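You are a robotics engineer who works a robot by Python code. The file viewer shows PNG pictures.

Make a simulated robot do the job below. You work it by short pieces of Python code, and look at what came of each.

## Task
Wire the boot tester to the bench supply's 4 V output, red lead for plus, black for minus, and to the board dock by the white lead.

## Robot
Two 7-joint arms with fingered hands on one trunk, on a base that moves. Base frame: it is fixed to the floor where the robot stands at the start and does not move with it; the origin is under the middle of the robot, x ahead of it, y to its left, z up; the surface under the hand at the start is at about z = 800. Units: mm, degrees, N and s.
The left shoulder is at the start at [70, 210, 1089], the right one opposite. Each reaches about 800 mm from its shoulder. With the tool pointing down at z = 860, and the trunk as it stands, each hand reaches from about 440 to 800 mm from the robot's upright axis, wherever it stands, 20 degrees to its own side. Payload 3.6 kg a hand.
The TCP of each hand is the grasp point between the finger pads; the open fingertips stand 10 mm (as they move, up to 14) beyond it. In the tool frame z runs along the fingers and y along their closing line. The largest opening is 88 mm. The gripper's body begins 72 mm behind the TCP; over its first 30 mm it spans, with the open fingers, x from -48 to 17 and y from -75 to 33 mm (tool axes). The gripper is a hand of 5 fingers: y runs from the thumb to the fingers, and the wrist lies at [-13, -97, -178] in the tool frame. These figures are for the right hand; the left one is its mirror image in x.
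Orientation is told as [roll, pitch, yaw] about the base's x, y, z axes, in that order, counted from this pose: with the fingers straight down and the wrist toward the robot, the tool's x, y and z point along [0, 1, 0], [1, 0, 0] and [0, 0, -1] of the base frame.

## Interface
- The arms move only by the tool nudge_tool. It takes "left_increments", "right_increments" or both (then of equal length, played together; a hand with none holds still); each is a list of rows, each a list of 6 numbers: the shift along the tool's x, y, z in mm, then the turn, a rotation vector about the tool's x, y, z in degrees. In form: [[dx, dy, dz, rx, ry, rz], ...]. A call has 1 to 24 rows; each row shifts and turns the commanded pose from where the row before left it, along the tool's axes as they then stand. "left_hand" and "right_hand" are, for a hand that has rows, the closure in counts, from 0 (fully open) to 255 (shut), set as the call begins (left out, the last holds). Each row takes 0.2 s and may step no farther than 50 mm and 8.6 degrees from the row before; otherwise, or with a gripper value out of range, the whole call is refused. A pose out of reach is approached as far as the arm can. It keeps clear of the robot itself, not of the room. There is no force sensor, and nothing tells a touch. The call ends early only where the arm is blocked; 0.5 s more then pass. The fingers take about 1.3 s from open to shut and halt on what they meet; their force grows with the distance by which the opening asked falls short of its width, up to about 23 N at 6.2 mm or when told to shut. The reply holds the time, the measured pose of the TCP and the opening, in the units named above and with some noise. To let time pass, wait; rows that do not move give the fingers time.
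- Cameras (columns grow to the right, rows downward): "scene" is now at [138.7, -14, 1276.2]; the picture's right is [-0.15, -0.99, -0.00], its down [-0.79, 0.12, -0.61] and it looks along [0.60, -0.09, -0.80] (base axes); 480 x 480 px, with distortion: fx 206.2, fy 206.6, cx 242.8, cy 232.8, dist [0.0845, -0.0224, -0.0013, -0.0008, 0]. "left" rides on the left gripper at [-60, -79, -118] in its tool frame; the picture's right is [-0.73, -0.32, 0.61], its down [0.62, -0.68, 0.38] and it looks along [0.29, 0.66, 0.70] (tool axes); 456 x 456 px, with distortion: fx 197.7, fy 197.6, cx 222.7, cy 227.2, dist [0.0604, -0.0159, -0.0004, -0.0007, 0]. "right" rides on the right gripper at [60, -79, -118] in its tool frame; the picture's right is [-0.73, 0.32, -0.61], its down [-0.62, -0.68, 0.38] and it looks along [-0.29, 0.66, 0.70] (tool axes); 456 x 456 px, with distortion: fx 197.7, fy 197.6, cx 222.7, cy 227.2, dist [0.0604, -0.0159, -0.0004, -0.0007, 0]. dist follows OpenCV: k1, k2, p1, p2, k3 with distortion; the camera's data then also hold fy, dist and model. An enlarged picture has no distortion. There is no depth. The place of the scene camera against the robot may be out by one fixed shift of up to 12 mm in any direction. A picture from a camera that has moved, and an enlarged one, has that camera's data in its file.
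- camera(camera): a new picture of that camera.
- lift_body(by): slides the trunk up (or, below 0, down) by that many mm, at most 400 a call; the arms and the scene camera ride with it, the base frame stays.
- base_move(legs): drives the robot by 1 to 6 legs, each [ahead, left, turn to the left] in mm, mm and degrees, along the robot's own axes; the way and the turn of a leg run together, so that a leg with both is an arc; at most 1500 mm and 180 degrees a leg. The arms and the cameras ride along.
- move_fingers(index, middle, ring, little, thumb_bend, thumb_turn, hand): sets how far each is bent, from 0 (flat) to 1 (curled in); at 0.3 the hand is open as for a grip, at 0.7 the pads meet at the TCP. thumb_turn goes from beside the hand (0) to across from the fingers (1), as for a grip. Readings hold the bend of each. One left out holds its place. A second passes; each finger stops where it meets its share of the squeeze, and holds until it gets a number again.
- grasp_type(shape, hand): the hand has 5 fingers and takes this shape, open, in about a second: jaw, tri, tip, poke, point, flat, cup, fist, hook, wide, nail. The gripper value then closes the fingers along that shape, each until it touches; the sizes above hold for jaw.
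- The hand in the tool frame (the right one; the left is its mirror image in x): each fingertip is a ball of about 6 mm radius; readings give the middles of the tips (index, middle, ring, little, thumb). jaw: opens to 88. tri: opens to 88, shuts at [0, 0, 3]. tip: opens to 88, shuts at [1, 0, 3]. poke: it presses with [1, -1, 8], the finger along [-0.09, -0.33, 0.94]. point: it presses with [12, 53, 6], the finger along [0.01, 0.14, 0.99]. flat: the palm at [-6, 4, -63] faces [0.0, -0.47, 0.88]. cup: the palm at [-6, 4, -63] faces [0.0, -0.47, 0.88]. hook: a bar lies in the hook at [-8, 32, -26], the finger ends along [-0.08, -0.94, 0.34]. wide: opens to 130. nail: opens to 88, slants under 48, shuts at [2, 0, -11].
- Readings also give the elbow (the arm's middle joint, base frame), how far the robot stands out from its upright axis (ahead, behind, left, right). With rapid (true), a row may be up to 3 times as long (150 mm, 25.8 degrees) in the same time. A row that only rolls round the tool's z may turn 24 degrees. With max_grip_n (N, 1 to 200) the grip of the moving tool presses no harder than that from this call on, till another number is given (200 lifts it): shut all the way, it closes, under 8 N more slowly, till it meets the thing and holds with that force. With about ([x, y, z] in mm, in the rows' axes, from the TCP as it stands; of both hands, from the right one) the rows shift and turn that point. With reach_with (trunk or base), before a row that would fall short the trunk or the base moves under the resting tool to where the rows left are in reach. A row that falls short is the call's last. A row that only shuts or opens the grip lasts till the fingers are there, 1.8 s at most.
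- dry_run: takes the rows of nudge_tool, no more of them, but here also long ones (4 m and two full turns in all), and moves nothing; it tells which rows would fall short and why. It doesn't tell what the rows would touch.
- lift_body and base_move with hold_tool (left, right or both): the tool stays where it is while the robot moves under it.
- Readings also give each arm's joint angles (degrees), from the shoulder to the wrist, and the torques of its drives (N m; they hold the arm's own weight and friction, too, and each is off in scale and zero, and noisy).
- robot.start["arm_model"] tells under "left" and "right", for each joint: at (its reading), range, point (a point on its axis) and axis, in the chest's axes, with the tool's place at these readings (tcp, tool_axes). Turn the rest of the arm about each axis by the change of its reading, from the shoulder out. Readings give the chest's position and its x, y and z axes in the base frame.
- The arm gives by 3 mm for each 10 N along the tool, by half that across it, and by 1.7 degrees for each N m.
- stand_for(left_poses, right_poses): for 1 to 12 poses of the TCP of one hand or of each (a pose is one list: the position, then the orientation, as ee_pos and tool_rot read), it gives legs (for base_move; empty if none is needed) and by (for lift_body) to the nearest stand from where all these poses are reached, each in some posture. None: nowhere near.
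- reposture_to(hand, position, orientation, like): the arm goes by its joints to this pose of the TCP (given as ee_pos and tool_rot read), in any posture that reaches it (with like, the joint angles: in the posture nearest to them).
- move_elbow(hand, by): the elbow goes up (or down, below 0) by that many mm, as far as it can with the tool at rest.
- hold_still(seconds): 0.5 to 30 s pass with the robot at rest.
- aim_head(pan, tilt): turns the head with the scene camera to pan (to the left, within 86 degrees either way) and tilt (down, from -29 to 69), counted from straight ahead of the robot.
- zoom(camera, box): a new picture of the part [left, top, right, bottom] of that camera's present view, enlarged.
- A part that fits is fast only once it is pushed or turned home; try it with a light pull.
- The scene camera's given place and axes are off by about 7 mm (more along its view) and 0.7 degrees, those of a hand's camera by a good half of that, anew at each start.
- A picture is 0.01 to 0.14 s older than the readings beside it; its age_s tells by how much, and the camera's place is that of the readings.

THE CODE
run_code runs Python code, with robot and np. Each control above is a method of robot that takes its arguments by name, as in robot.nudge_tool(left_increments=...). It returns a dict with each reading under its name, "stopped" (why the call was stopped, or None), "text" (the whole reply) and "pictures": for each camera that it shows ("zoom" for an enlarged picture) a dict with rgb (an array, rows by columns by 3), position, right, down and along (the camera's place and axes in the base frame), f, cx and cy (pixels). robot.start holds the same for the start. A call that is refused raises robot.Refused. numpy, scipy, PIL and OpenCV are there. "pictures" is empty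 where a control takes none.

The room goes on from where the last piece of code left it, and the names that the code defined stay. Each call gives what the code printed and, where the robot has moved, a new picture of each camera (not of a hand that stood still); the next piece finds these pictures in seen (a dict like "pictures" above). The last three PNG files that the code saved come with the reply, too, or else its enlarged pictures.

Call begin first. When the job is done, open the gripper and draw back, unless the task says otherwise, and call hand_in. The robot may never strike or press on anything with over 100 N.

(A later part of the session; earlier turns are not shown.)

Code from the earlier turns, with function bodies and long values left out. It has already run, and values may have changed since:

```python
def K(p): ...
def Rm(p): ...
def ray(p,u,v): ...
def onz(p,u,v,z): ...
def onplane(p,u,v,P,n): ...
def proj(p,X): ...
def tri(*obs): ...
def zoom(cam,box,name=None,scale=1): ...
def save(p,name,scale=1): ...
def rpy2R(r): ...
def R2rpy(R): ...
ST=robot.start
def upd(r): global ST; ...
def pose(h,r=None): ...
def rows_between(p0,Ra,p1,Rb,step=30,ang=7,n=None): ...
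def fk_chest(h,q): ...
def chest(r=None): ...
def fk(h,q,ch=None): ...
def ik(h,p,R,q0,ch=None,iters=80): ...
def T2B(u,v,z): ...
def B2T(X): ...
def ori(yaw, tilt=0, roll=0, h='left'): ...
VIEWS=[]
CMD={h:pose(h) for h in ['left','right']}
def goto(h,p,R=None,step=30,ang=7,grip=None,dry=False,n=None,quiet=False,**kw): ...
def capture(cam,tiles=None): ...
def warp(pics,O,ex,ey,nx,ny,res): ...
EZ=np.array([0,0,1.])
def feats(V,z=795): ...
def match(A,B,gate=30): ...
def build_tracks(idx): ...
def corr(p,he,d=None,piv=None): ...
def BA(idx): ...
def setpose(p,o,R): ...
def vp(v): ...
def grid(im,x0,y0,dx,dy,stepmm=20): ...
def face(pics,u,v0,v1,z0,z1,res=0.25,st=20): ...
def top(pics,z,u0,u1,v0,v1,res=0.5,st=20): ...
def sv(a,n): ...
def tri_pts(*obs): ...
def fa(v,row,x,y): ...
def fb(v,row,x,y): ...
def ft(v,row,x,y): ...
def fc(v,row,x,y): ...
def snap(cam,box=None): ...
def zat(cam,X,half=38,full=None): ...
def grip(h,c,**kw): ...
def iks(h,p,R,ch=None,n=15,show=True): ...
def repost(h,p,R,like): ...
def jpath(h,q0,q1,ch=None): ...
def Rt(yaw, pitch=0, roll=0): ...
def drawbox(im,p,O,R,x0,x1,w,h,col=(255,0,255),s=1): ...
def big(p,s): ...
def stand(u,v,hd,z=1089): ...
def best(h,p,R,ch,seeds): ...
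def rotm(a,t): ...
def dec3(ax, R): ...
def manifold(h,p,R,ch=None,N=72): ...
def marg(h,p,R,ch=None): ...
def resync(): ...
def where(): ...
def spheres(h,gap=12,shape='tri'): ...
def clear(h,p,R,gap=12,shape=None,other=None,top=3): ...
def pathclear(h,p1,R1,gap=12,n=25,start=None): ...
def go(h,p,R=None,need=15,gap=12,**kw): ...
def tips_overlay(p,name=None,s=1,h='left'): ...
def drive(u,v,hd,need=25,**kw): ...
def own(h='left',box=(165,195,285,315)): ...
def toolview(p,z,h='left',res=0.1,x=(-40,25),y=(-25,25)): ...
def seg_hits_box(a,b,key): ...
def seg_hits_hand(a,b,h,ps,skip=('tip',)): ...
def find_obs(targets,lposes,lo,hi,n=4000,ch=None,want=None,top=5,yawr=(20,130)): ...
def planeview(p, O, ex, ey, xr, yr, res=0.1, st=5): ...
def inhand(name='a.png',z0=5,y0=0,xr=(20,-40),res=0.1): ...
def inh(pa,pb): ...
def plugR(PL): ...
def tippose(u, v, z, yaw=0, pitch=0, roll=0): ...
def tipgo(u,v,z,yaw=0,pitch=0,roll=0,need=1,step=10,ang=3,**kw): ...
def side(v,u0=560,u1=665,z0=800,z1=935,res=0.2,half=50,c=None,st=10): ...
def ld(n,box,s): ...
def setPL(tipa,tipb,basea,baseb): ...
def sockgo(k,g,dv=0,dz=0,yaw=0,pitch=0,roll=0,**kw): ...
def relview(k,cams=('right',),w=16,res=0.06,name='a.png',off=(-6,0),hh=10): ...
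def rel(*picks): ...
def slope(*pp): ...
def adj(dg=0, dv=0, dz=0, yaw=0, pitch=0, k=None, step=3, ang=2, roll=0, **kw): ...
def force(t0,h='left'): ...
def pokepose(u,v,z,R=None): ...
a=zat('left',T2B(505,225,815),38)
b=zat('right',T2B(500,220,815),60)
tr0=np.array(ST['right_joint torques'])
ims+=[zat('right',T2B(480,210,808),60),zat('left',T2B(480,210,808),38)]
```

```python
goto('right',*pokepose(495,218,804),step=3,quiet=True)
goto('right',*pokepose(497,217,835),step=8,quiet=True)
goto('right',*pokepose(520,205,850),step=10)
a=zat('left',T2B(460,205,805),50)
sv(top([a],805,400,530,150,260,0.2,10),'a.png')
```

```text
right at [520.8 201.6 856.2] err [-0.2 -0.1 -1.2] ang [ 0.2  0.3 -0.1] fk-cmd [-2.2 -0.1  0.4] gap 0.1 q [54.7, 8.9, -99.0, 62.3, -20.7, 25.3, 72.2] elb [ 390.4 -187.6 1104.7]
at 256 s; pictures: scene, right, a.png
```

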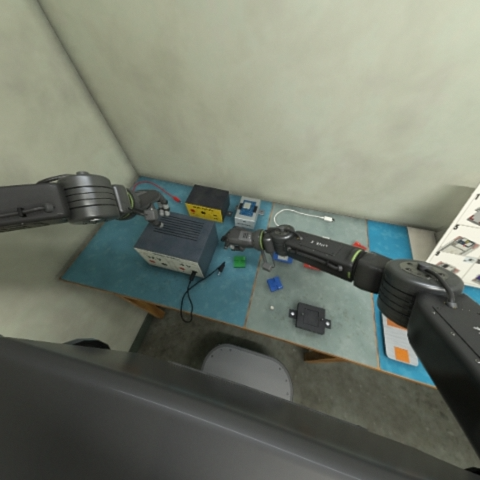

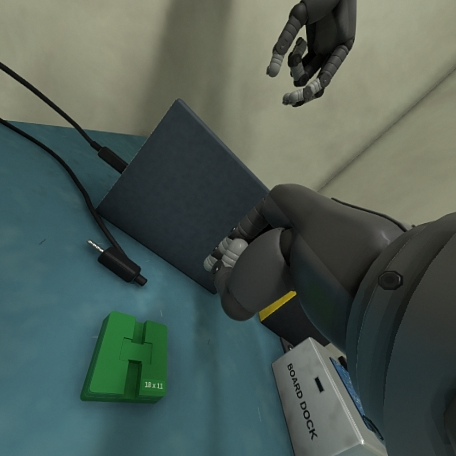

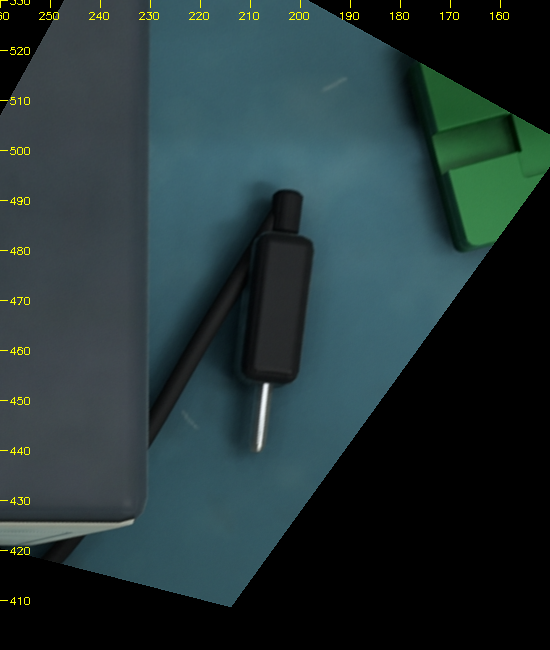

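```python
goto('right',*pokepose(504,201.7,815),step=10,quiet=True)
goto('right',*pokepose(504,201.7,803.8),step=4,quiet=True)
goto('right',*pokepose(470,205.3,803.8),step=3)
a=zat('left',T2B(445,205,805),50);b=zat('right',T2B(445,205,805),70)
sv(np.hstack([top([a],805,380,500,160,260,0.22,10),top([b],805,380,500,160,260,0.22,10)]),'a.png')
```

```text
right at [470.8 202.9 810.3] err [-0.2  0.9 -0.9] ang [ 0.2  0.1 -0.3] fk-cmd [-2.2  1.4  0.3] gap 0.1 q [46.3, 9.3, -97.6, 63.5, -21.9, 22.1, 65.4] elb [ 361.3 -188.4 1067.1]
at 261 s; pictures: scene, right, a.png
```

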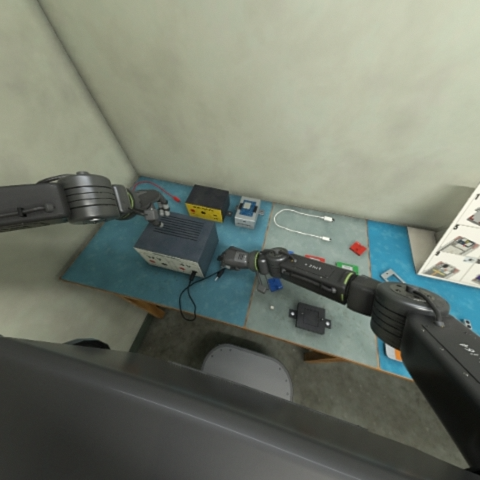

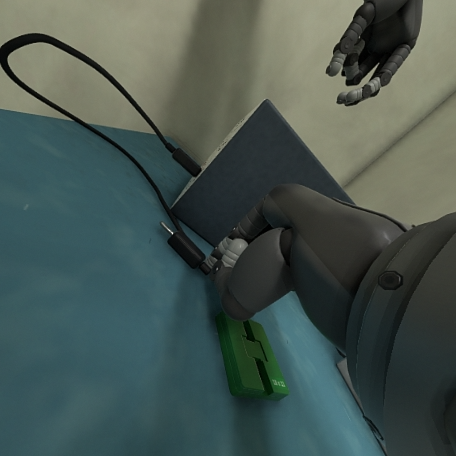

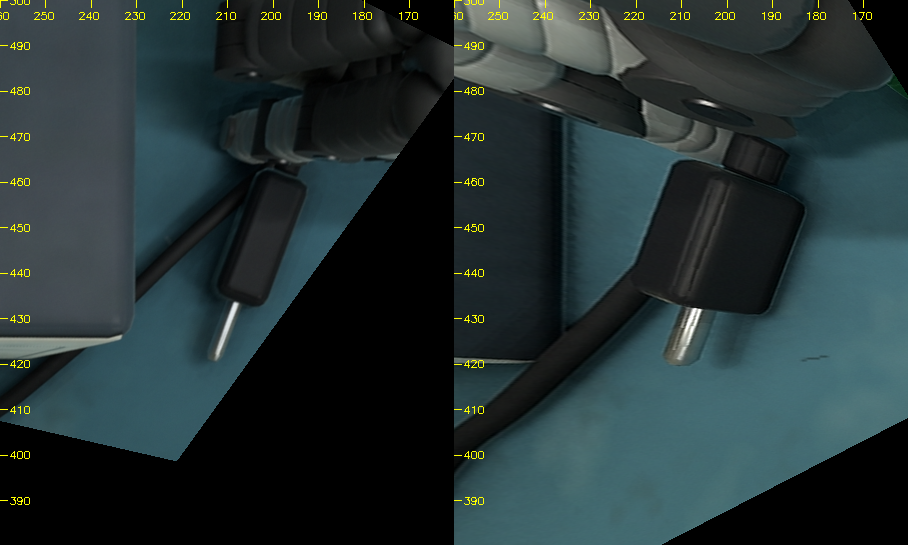

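```python
goto('right',*pokepose(473,209,804),step=3,quiet=True)
goto('right',*pokepose(474,209,822),step=6,quiet=True)
goto('right',*pokepose(481,188,822),step=8,quiet=True)
goto('right',*pokepose(480,188,803.8),step=5,quiet=True)
a0=zat('left',T2B(445,205,805),50)
goto('right',*pokepose(443,202,803.8),step=3)
a=zat('left',T2B(435,205,805),50)
sv(np.hstack([top([a0],805,380,500,160,260,0.22,10),top([a],805,380,500,160,260,0.22,10)]),'a.png')
```

```text
right at [443.9 200.8 811.5] err [-0.1  2.1  0.3] ang [ 0.2  0.1 -0.3] fk-cmd [-0.7  1.7  1. ] gap 0.1 q [45.3, 12.2, -98.9, 70.6, -22.2, 17.2, 65.0] elb [ 356.3 -205.4 1069.4]
at 269 s; pictures: scene, right, a.png
```

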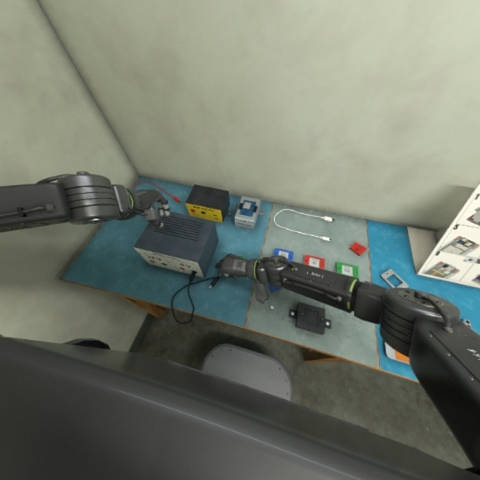

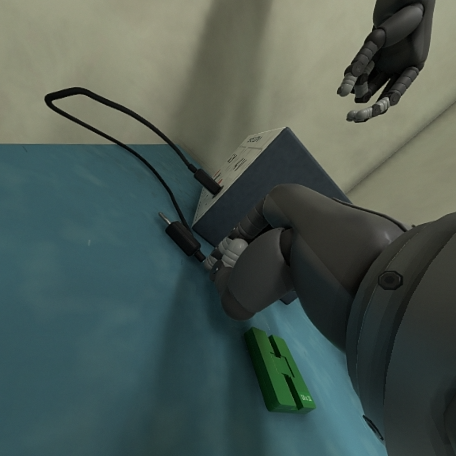

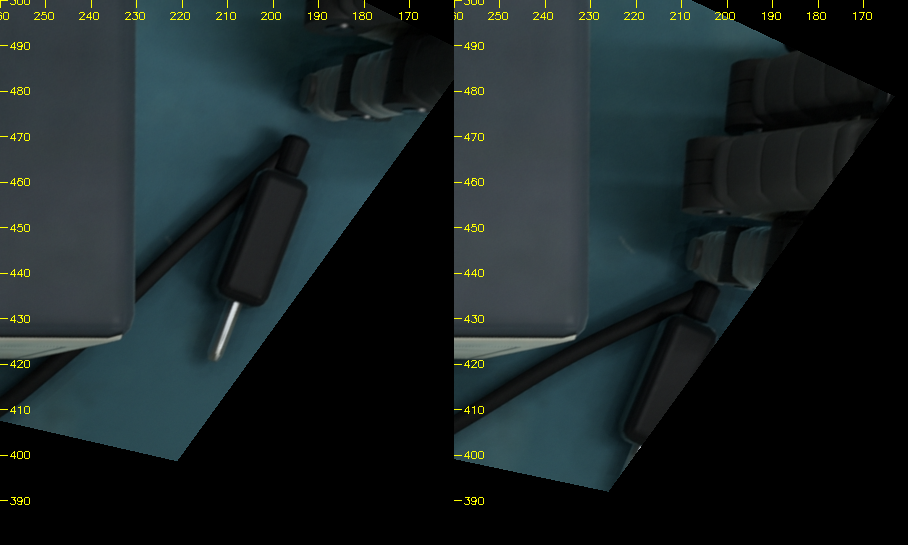

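```python
goto('right',*pokepose(447,200,804),step=3,quiet=True)
goto('right',*pokepose(447,200,835),step=8,quiet=True)
Rp=ori(72,0,28,'right')
go('right',*pokepose(400,215,835),step=10,need=3)
b=zat('right',T2B(410,215,805),70)
print(clear('right',*pokepose(400,234,804),0,'fist'))
a=zat('scene',T2B(400,230,805),40)
sv(np.hstack([top([b],805,360,460,170,270,0.2,10),top([a],805,360,460,170,270,0.2,10)]),'a.png')
```

```text
right at [399.9 213.4 841.6] err [-0.2  1.4 -0.9] ang [ 0.1 -0.  -0.2] fk-cmd [-0.6  2.8  0.9] gap 0.1 q [42.3, 15.9, -101.6, 94.0, -21.5, -19.3, 68.2] elb [ 340.6 -225.8 1058.1]
[(7.3, 'supply', 'f'), (20.9, 'table', 'th'), (200.9, 'dock', 'f')]
at 272 s; pictures: scene, right, a.png
```

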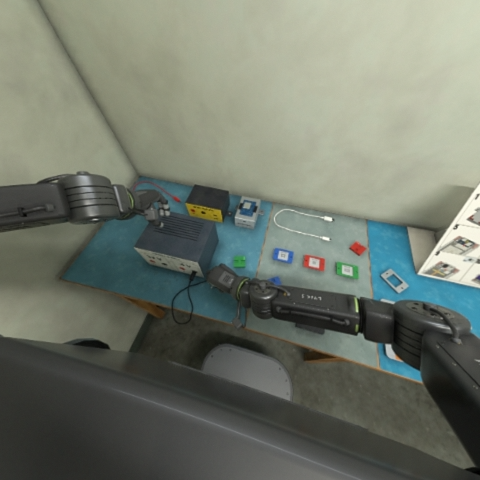

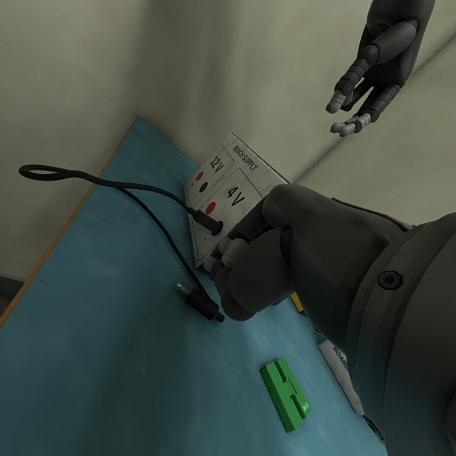

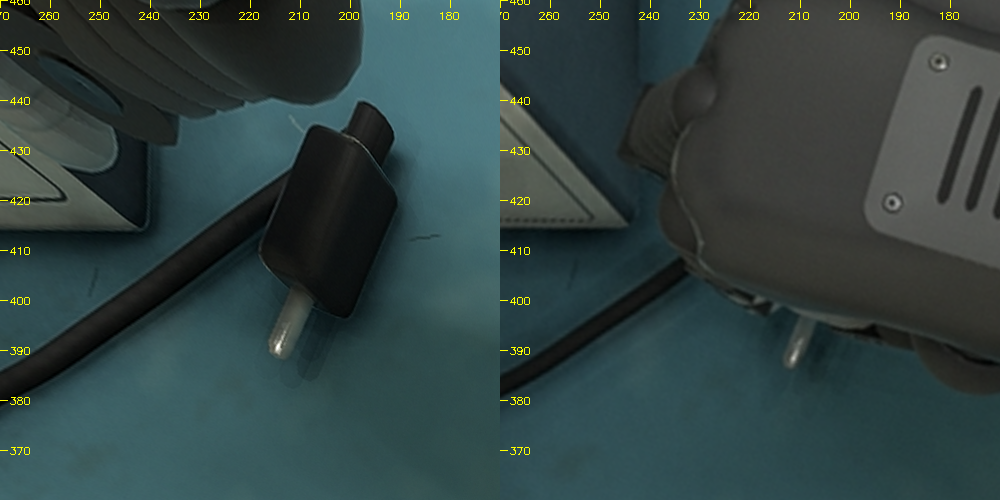

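```python
go('right',*pokepose(398,224,820),step=8,need=2,quiet=True)
goto('right',*pokepose(398,224,803.8),step=4,quiet=True)
ims=[]
for X in [(395,205),(396,186),(403,168)]:
    goto('right',*pokepose(*X,803.8),step=3,quiet=True)
    ims.append(zat('right',T2B(420,185,805),60)['rgb'])
sv(np.hstack(ims),'a.png')
a=zat('left',T2B(420,185,805),50);sv(top([a],805,370,480,130,240,0.22,10),'b.png')
```

```text
at 280 s; pictures: scene, right, a.png, b.png
```

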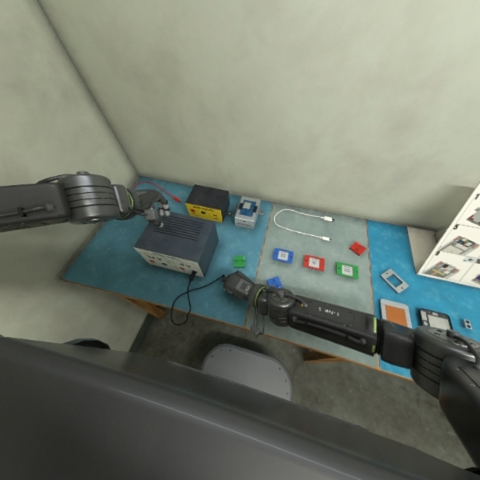

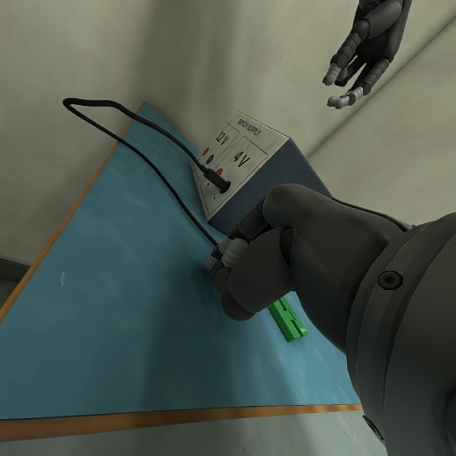

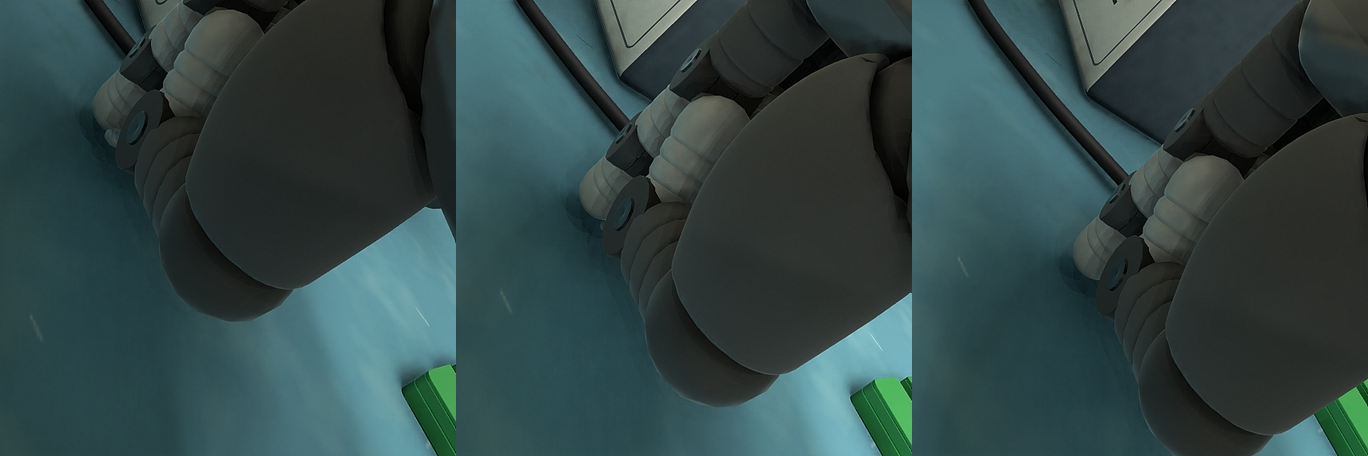

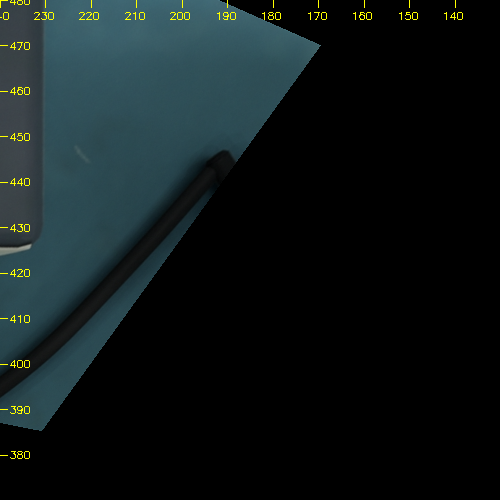

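```python
for X in [(417,157),(432,149)]:
    goto('right',*pokepose(*X,803.8),step=3,quiet=True)
goto('right',*pokepose(428,150,804),step=3,quiet=True)
goto('right',*pokepose(425,148,840),step=8,quiet=True)
go('right',*pokepose(420,20,920),step=20,need=10)
upd(robot.grasp_type(shape='fist',hand='right'))
go('left',T2B(440,260,980),ori(0,0,0),need=10,step=20)
a=zat('left',T2B(440,180,805),60);sv(top([a],805,380,530,110,260,0.25,10),'a.png')
```

```text
right at [419.7  18.  926.5] err [-0.4  1.1 -1. ] ang [ 0.3 -0.2 -0.3] fk-cmd [-1.2  2.6  0.6] gap 0.1 q [55.9, 54.1, -104.6, 121.9, -19.3, -7.0, 69.9] elb [ 305.2 -398.3 1165.3]
Traceback (most recent call last):
  File "code91", line 8, in <module>
    go('left',T2B(440,260,980),ori(0,0,0),need=10,step=20)
    ~~^^^^^^^^^^^^^^^^^^^^^^^^^^^^^^^^^^^^^^^^^^^^^^^^^^^^
  File "code30", line 35, in go
    if not t.startswith('every row'): raise Exception(t[:330])
                                      ^^^^^^^^^^^^^^^^^^^^^^^^
Exception: left hand would fall short: row 4 (row 4: joint 4 at its end (1 is at the shoulder); short by 18.0 mm and 2.0 degrees; the last pose is in reach with the trunk moved by 50.0 mm; with reach_with the robot looks for a place from which the rows are in reach)
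left fingertips at the last pose, as now bent (base frame): [[523.0, 43.0,
at 290 s; pictures: scene, right
```

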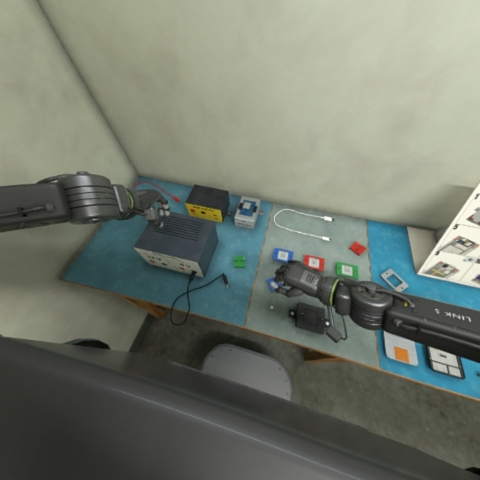

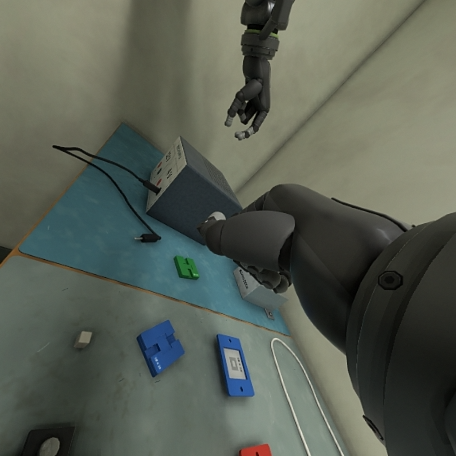

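```python
upd(robot.lift_body(by=62));resync()
drive(65,-60,0)
print(ST['chest position'])
go('left',T2B(450,180,950),ori(-10,0,0),need=10,step=20)
a=zat('left',T2B(440,180,805),60);sv(top([a],805,380,530,110,260,0.25,10),'a.png')
```

```text
base at [ 62.8 -58.4  -0.2] L [ 470.2  245.1 1082.1] R [411.4 -85.5 988.4]
[36.4, -81.3, 1343.5]
left at [448.5 177.7 950. ] err [-1.5 -2.3  0. ] ang [-0.2  0.  -0.2] fk-cmd [-2.6 -0.   1.3] gap 25.4 q [59.0, 72.5, -105.0, 128.5, 9.9, -49.3, 81.1] elb [ 233.7  430.1 1278.6]
at 295 s; pictures: scene, right, left, a.png
```

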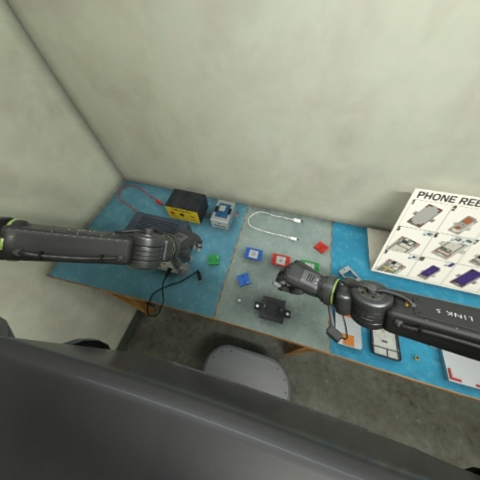

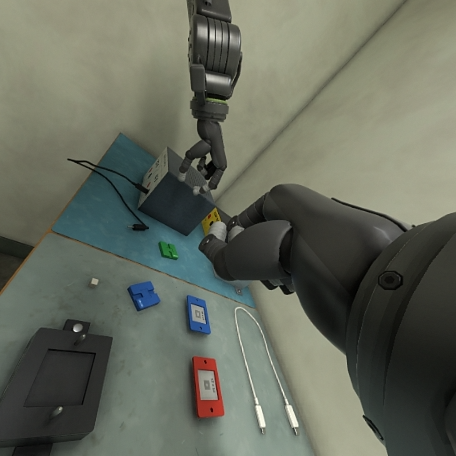

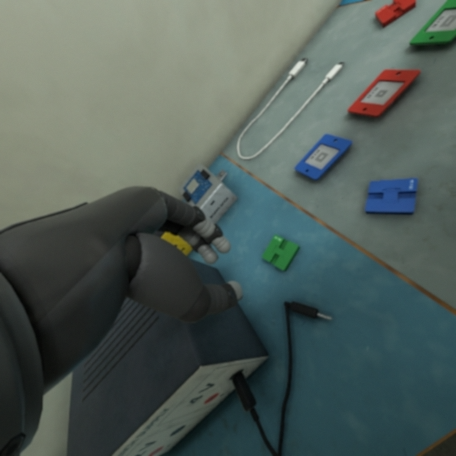

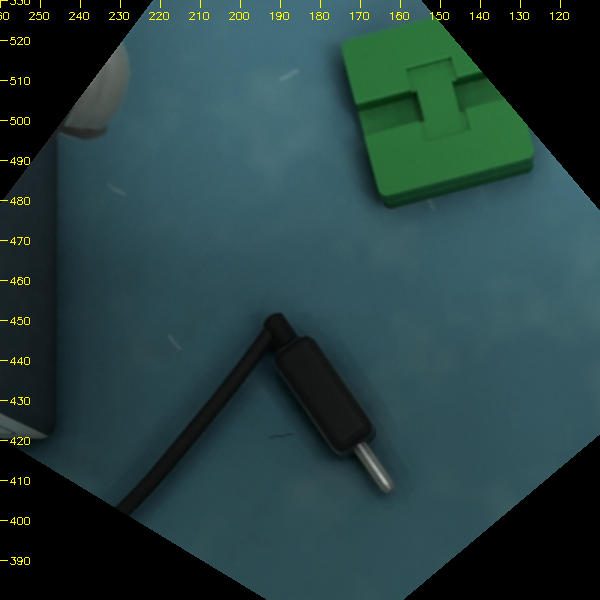

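```python
print(clear('left',T2B(430,177.5,811.5),ori(-29),36))
go('left',T2B(431,178.5,850),ori(-29),need=8,step=15,grip=150,gap=36)
go('left',T2B(431,178.5,822),ori(-29),need=5,step=10,gap=36)
a=own();sv(toolview(a,17.5),'a.png')
```

```text
[(3.5, 'table', 'tip'), (9.9, 'supply', 'palm'), (169.6, 'dock', 'f')]
left at [431.2 179.2 851.4] err [0.2 0.7 1.4] ang [-0.2  0.1  0.1] fk-cmd [-1.4 -0.3  2.2] gap 36.7 q [49.8, 65.4, -108.9, 110.2, -7.0, -27.2, 79.9] elb [ 247.5  413.6 1236.9]
left at [431.3 178.1 823.2] err [ 0.3 -0.4  1.2] ang [-0.2  0.1  0.1] fk-cmd [-0.8 -0.7  2.1] gap 36.7 q [46.4, 61.8, -108.2, 104.2, -13.2, -25.5, 85.8] elb [ 252.9  404.1 1220.6]
at 298 s; pictures: scene, left, a.png
```

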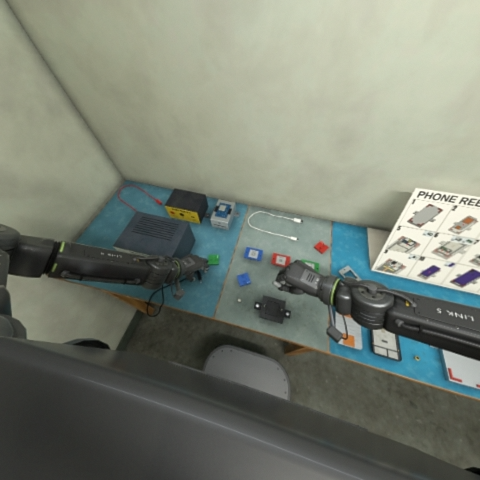

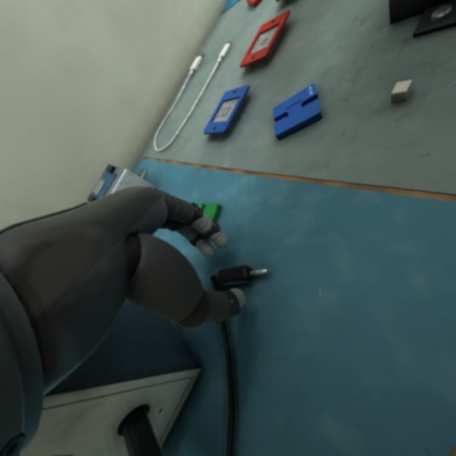

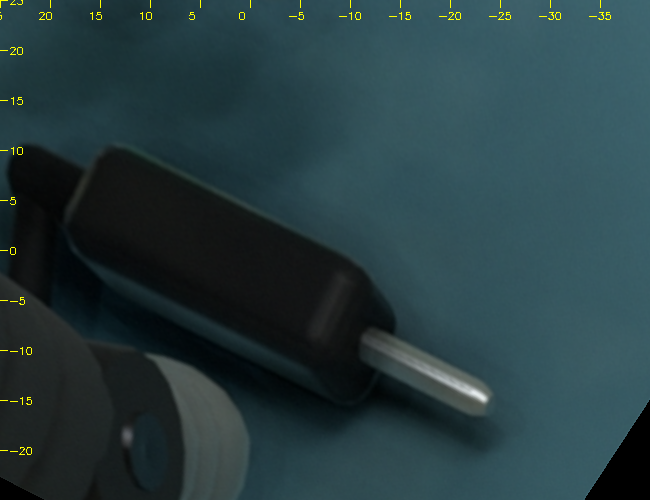

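```python
p,R=CMD['left'];p=p+R@np.array([0,-2,0]);p[2]=811
goto('left',p,step=5)
grip('left',200,max_grip_n=200);grip('left',230)
a=own();i1=toolview(a,6.5)
goto('left',p+EZ*8,step=4)
go('left',T2B(428,165,819),ori(10),need=3,step=5,ang=5)
a=own();sv(np.hstack([i1,toolview(a,6.5)]),'a.png');print(ST['left_fingertips'])
```

```text
left at [429.1 178.7 811.7] err [-0.2 -0.8  0.7] ang [-0.2  0.   0.1] fk-cmd [-0.6 -1.   1.9] gap 36.7 q [44.0, 60.7, -106.7, 101.9, -15.5, -24.7, 87.3] elb [ 252.6  402.8 1212.3]
200 gap 18.3 [[-7.3, 15.4, 3.8], [7.9, 15.9, 4.1], [20.8, -6.4, -46.9], [31.2, -7.4, -52.2], [0.0, -16.4, 1.8]] [0.61, 0.61, 0.95, 0.96, 0.62, 1.0]
230 gap 8.6 [[-6.3, 9.4, 2.9], [7.7, 8.5, 2.3], [20.7, -6.5, -50.3], [29.9, -6.5, -54.5], [-1.0, -7.2, 0.9]] [0.68, 0.68, 0.98, 0.99, 0.66, 1.0]
left at [428.6 178.5 820.5] err [-0.6 -1.   1.5] ang [-0.1 -0.   0.1] fk-cmd [-1.5  0.2  1.5] gap 4.7 q [45.2, 61.8, -107.4, 103.7, -14.0, -25.3, 86.0] elb [ 249.4  404.2 1219.9]
left at [427.1 164.9 819.6] err [-0.9 -0.1  0.6] ang [-0.2  0.1  0.2] fk-cmd [-1.3  0.4  2.1] gap 6.9 q [34.6, 54.4, -96.8, 108.8, -8.0, -61.2, 107.2] elb [ 249.8  377.9 1176.4]
[[-6.1, 8.8, 2.8], [6.9, 9.2, 4.0], [21.7, -5.9, -47.8], [29.8, -6.5, -53.1], [-0.3, -10.5, 2.9]]
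at 306 s; pictures: scene, left, a.png
```

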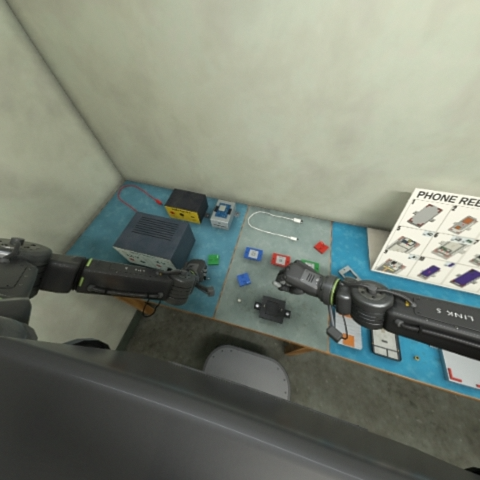

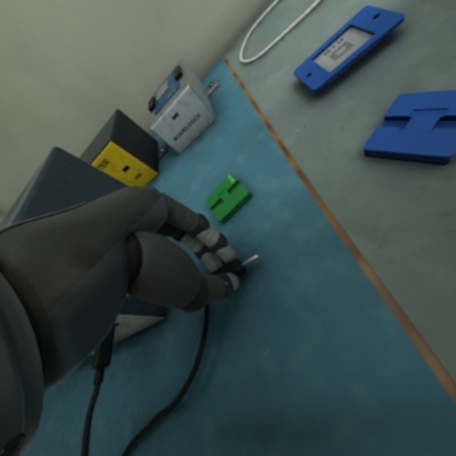

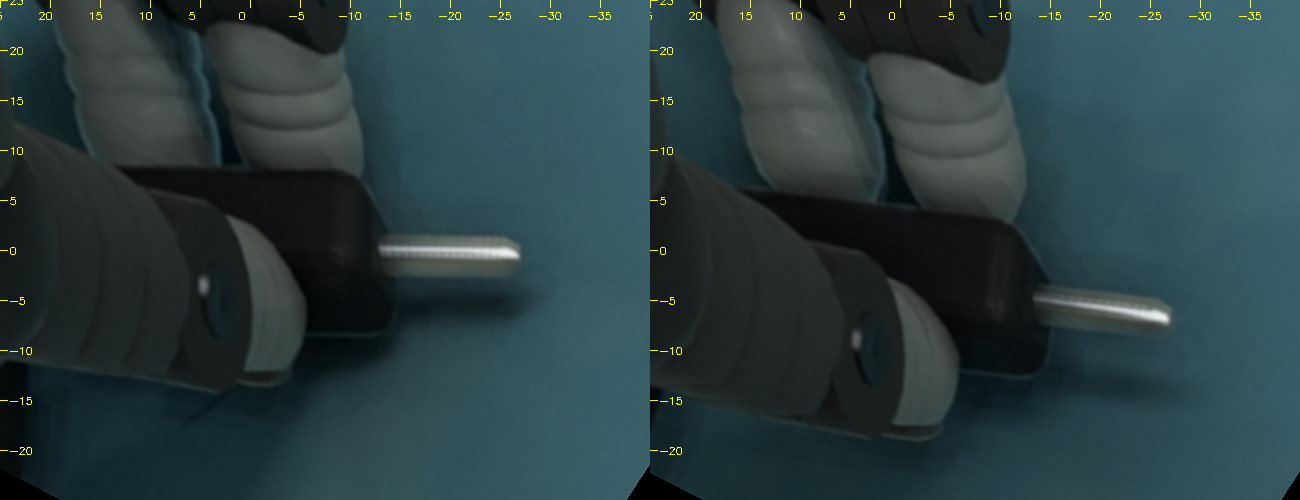

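```python
goto('left',T2B(428,165,813),step=3)
grip('left',175)
goto('left',T2B(428,165,815),step=3)
a=own();sv(toolview(a,11),'a.png')
```

```text
left at [428.1 164.2 814.3] err [ 0.1 -0.8  1.3] ang [-0.2  0.1  0.1] fk-cmd [-0.9 -0.   2.1] gap 6.9 q [34.1, 53.7, -96.7, 107.4, -8.5, -60.5, 107.5] elb [ 246.9  380.3 1172. ]
175 gap 25.6 [[-7.0, 19.0, 2.4], [7.3, 19.8, 2.7], [21.4, -5.4, -46.5], [31.5, -6.8, -52.4], [-0.2, -20.5, 2.7]] [0.57, 0.58, 0.95, 0.96, 0.58, 1.0]
left at [427.5 164.8 815.7] err [-0.5 -0.2  0.7] ang [-0.2  0.1  0.2] fk-cmd [-0.5 -0.3  2.5] gap 25.6 q [34.2, 53.9, -96.6, 107.9, -8.4, -60.8, 107.4] elb [ 249.6  379.4 1174.9]
at 309 s; pictures: scene, left, a.png
```

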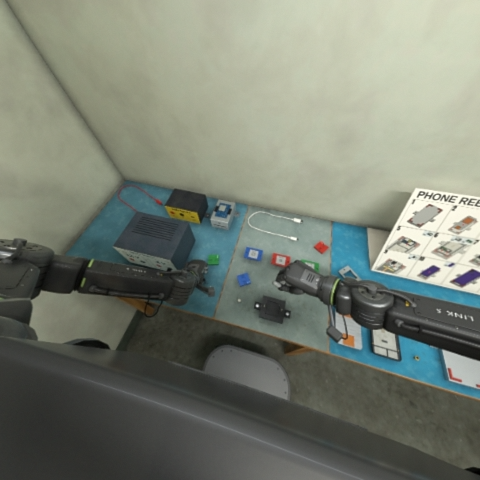

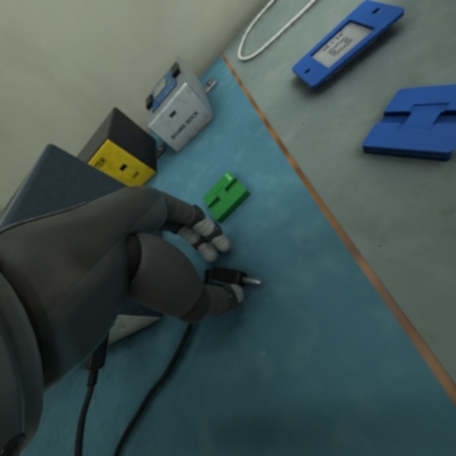

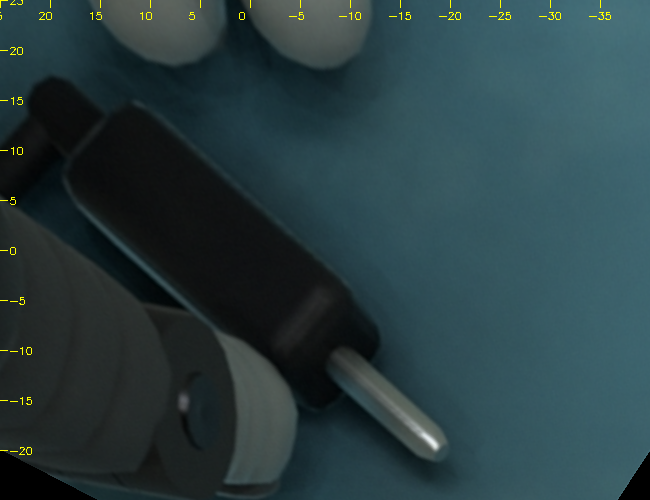

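```python
goto('left',T2B(428,165,830),step=6,quiet=True)
go('left',T2B(427.5,167,828),ori(-30),need=5)
a=own();sv(toolview(a,24),'a.png')
```

```text
left at [427.5 166.7 829.2] err [ 0.  -0.3  1.2] ang [ 0.1  0.  -0. ] fk-cmd [-2.5 -0.1  1.9] gap 25.6 q [46.0, 61.6, -107.4, 106.4, -10.7, -27.3, 82.1] elb [ 253.3  401.  1220.8]
at 311 s; pictures: scene, left, a.png
```

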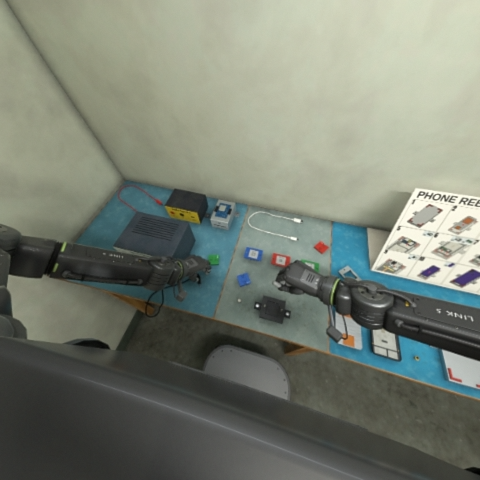

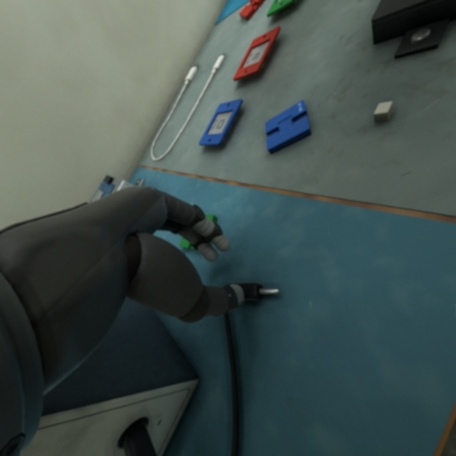

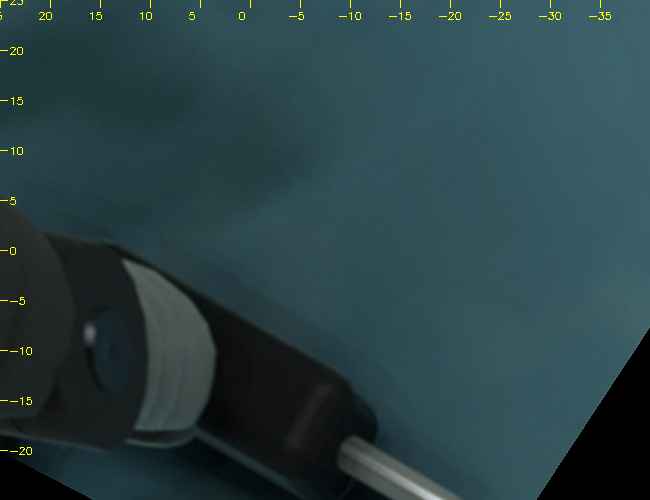

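```python
for y in (-30,-35,-40):print(clear('left',T2B(418.5,177,811),ori(y),36))
go('left',T2B(418.5,177,826),ori(-34),need=3,grip=150,gap=36)
a=own();sv(toolview(a,22.5),'a.png')
```

```text
[(3.0, 'table', 'tip'), (16.5, 'supply', 'palm'), (181.3, 'dock', 'f')]
[(3.0, 'table', 'tip'), (12.4, 'supply', 'palm'), (182.7, 'dock', 'f')]
[(3.0, 'table', 'tip'), (7.6, 'supply', 'palm'), (182.6, 'dock', 'lit')]
left at [417.2 176.8 828.3] err [-1.3 -0.2  2.3] ang [0.  0.  0.2] fk-cmd [-2.4  1.1  2.6] gap 33.3 q [45.7, 63.6, -107.8, 105.9, -12.7, -22.9, 80.4] elb [ 246.5  409.7 1226.7]
at 312 s; pictures: scene, left, a.png
```

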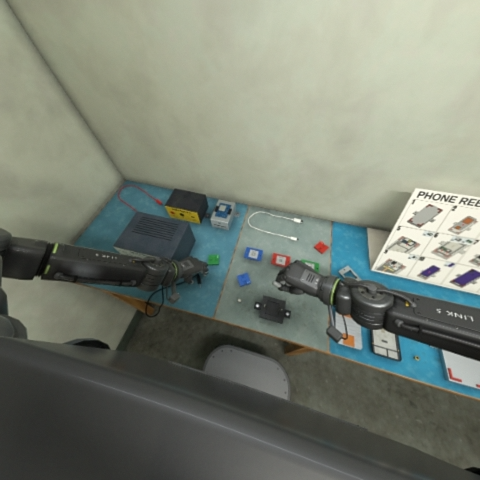

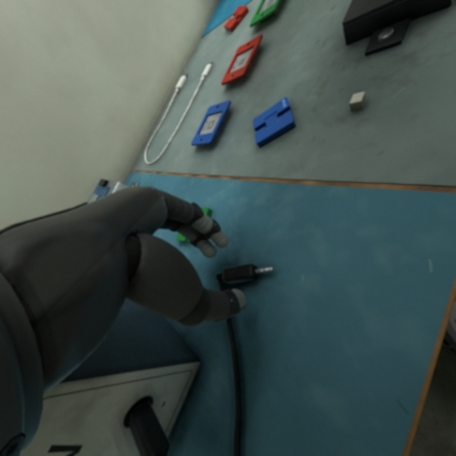

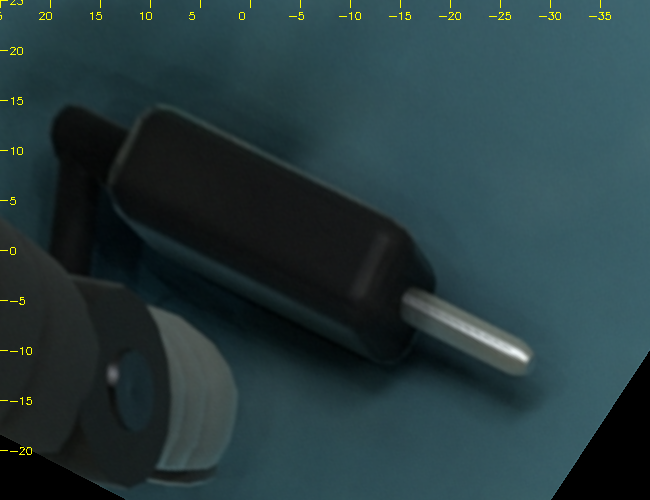

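```python
p,R=CMD['left'];p=p+R@np.array([0.3,1.7,0]);p[2]=815
goto('left',p,ori(-37),step=5);tl0=np.array(ST['left_joint torques'])
p[2]=810.2;goto('left',p,step=3);print(force(tl0))
grip('left',200);grip('left',222);grip('left',243)
a=own();i1=toolview(a,6.5)
goto('left',p+EZ*20,step=4)
a=own();sv(np.hstack([i1,toolview(a,6.5)]),'a.png');print(ST['left_fingertips'])
```

```text
left at [420.  175.9 815.8] err [-0.1 -0.4  0.8] ang [ 0.2 -0.1 -0.2] fk-cmd [-2.3  0.4  1.1] gap 33.3 q [44.6, 61.9, -107.3, 102.3, -14.6, -19.3, 79.6] elb [ 245.9  405.3 1219.4]
left at [420.4 176.  809.6] err [ 0.3 -0.3 -0.6] ang [ 0.2 -0.3 -0.2] fk-cmd [-0.8  0.5  1.7] gap 33.3 q [43.7, 61.3, -106.5, 101.2, -15.3, -19.0, 80.1] elb [ 250.8  401.4 1215.8]
[ 1.6 -1.2 -2.9]
200 gap 18.0 [[-6.0, 12.2, 2.4], [7.2, 13.0, 2.0], [21.5, -6.1, -48.8], [30.1, -7.0, -54.1], [-1.1, -8.3, 0.4]] [0.65, 0.65, 0.97, 0.98, 0.63, 1.0]
222 gap 13.0 [[-6.4, 12.2, 3.0], [6.9, 11.9, 2.0], [21.8, -4.8, -54.4], [30.8, -6.7, -58.1], [-1.3, -7.2, 1.7]] [0.66, 0.66, 1.0, 1.0, 0.65, 1.0]
243 gap 10.7 [[-5.6, 10.4, 3.5], [7.2, 10.9, 2.7], [20.8, -3.7, -55.2], [30.9, -4.3, -59.4], [-1.4, -8.5, 1.0]] [0.66, 0.66, 1.0, 1.0, 0.66, 1.0]
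left at [419.6 175.  832.5] err [-0.5 -1.3  2.3] ang [ 0.2 -0.3 -0.2] fk-cmd [-2.   0.1  2.3] gap 10.4 q [47.6, 63.8, -109.1, 105.9, -11.3, -20.6, 77.0] elb [ 250.5  409.9 1227.8]
[[-5.6, 10.4, 3.5], [6.7, 11.3, 2.9], [20.8, -3.7, -55.2], [30.9, -4.3, -59.4], [-1.4, -8.5, 1.0]]
at 318 s; pictures: scene, left, a.png
```

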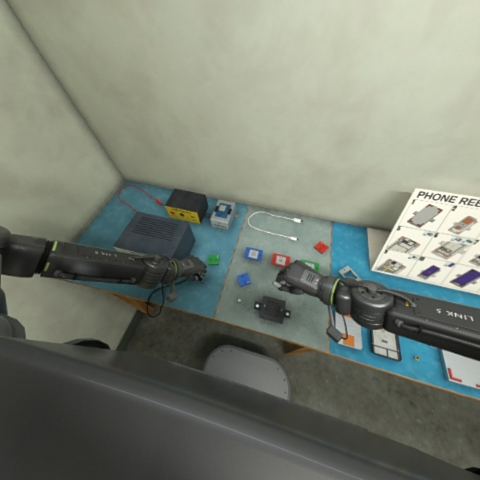

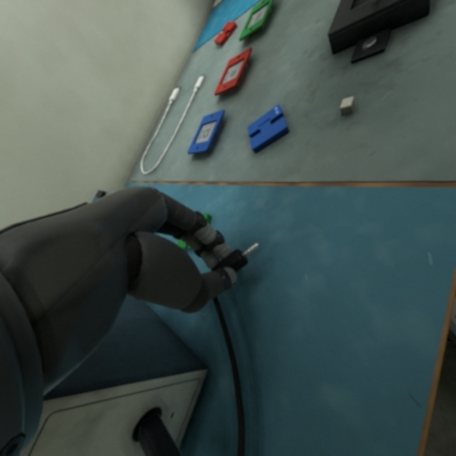

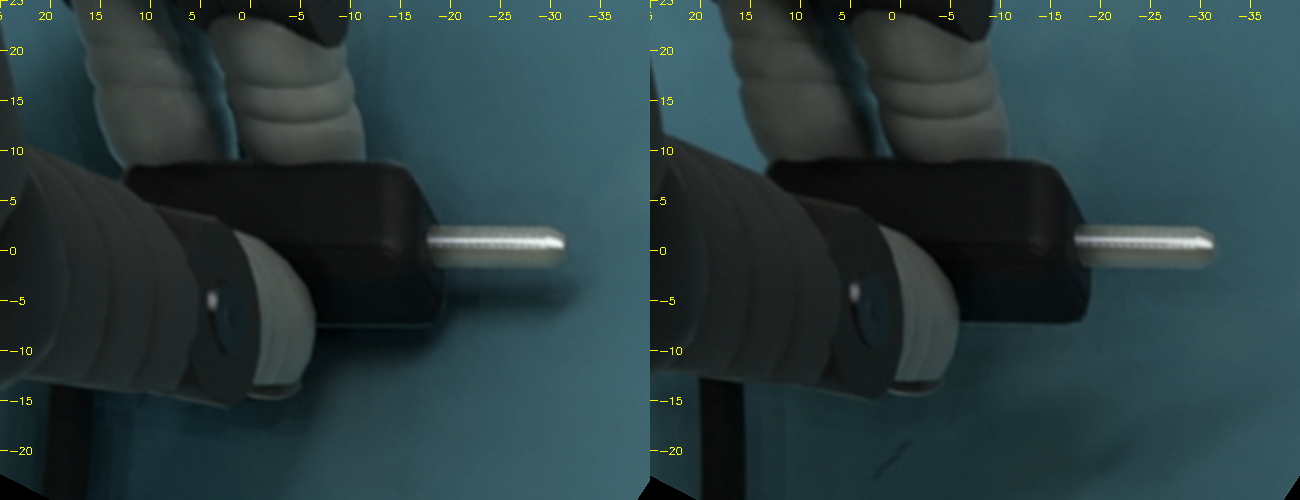

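```python
go('left',T2B(450,160,860),ori(-5),need=5,step=10,ang=5)
go('left',T2B(510,140,865),ori(25),need=5,step=10,ang=5)
s1=zat('scene',T2B(440,220,830),62);g1=toolview(own(),6.5)
go('left',T2B(570,115,870),ori(42),need=5,step=8,ang=4)
s2=zat('scene',T2B(440,220,830),62);g2=toolview(own(),6.5)
sv(np.hstack([s1['rgb'],s2['rgb']]),'a.png');sv(np.hstack([g1,g2]),'b.png');print(ST['left_fingertips'])
```

```text
left at [449.1 159.9 861.1] err [-0.9 -0.1  1.1] ang [ 0.   0.1 -0.2] fk-cmd [-2.1  0.1  2.5] gap 10.4 q [44.7, 59.7, -101.2, 113.9, -2.9, -51.0, 93.5] elb [ 258.2  397.4 1215.3]
left at [509.9 139.6 865.9] err [-0.1 -0.4  0.9] ang [-0.1 -0.  -0.3] fk-cmd [-0.8 -0.5  2.4] gap 10.0 q [46.2, 45.8, -93.9, 105.1, 9.7, -73.9, 108.3] elb [ 306.7  345.7 1179.9]
left at [568.9 115.2 871.8] err [-1.1  0.2  1.8] ang [-0.1  0.1  0. ] fk-cmd [-1.2 -1.8  3.1] gap 10.0 q [54.6, 32.5, -96.2, 89.5, 22.5, -81.1, 118.3] elb [ 359.6  286.5 1183.2]
[[-6.2, 9.8, 3.3], [6.9, 10.7, 2.0], [20.8, -3.7, -55.2], [30.9, -4.3, -59.4], [-1.4, -8.5, 1.0]]
at 324 s; pictures: scene, left, a.png, b.png
```

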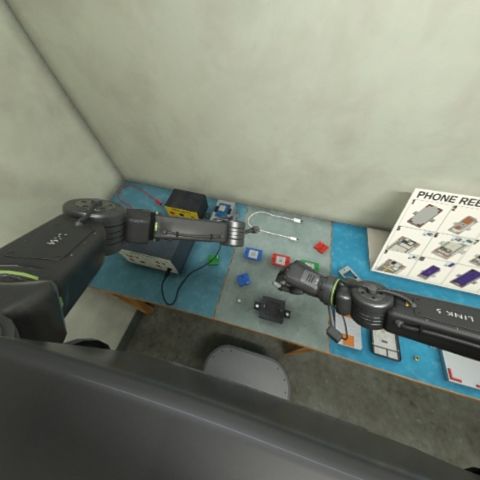

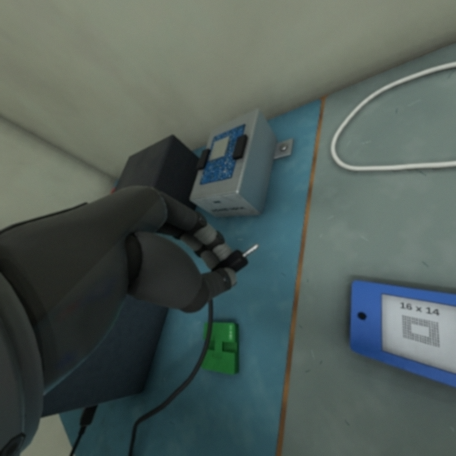

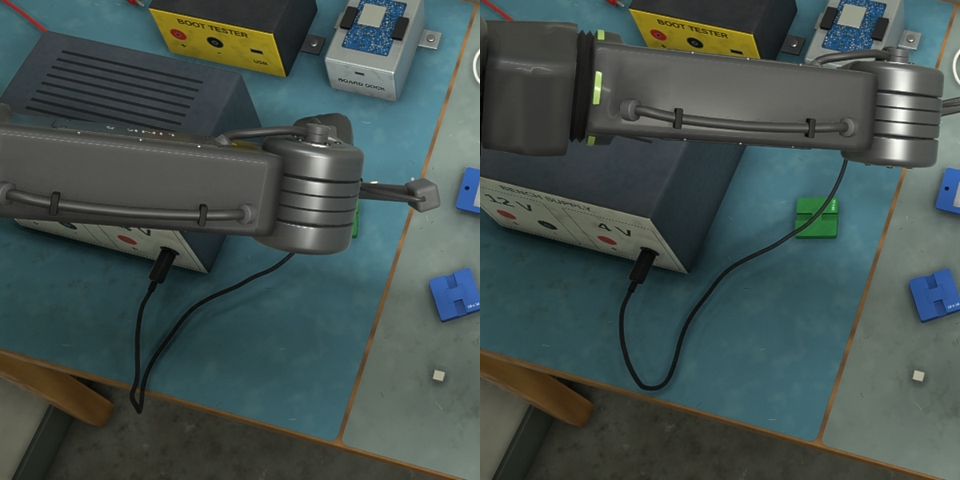

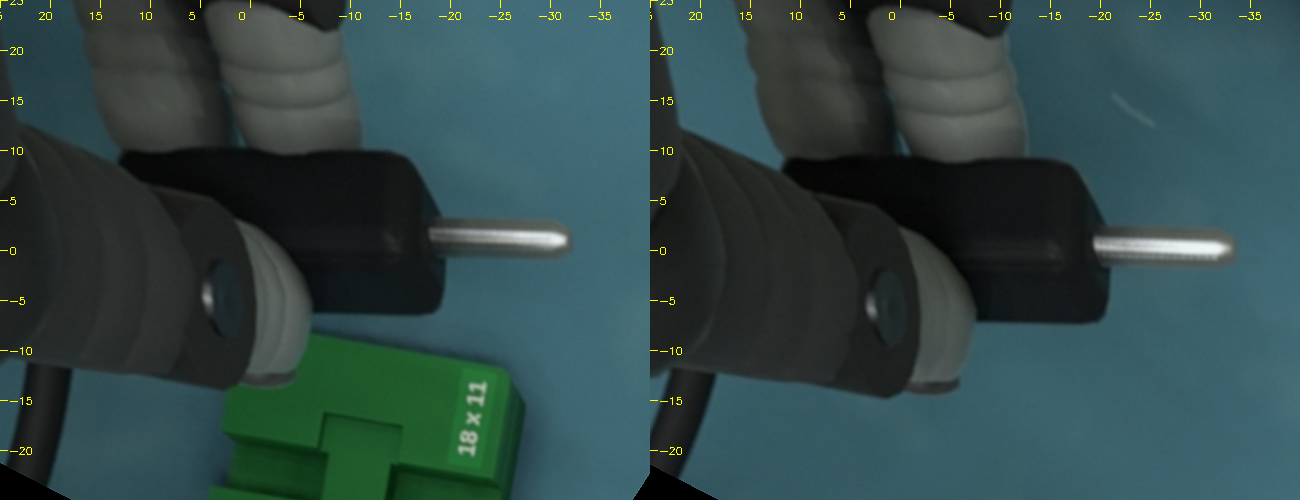

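```python
for V in VIEWS[-6:]:
    if V['cam']=='left':
        tp,R=pose('left',V['st']);print(R.T@(V['full']['position']-tp))
a=snap('left');tp,R=pose('left');print(R.T@(a['position']-tp))
go('left',T2B(620,100,885),ori(50,0,-5),need=5,step=6,ang=3)
a=snap('left');tp,R=pose('left');print(R.T@(a['position']-tp))
s2=zat('scene',T2B(440,220,830),62);g2=toolview(own(),6.5)
sv(np.hstack([s2['rgb'],g2[:480]]),'a.png');print(ST['left_fingertips'])
```

```text
[ -58.5  -81.2 -117.9]
[ -60.7  -79.6 -118.2]
[ -64.6  -76.2 -113.3]
left at [619.5 100.3 886.2] err [-0.5  0.3  1.2] ang [ 0.  -0.1 -0.1] fk-cmd [-2.1 -0.4  1.6] gap 10.0 q [69.1, 23.3, -110.1, 75.0, 44.8, -72.9, 122.8] elb [ 404.1  243.1 1228.9]
[ -64.5  -77.1 -111.8]
[[-6.2, 9.8, 3.3], [6.9, 10.7, 2.0], [20.8, -3.7, -55.2], [30.9, -4.3, -59.4], [-0.5, -8.3, 1.1]]
at 328 s; pictures: scene, left, a.png
```

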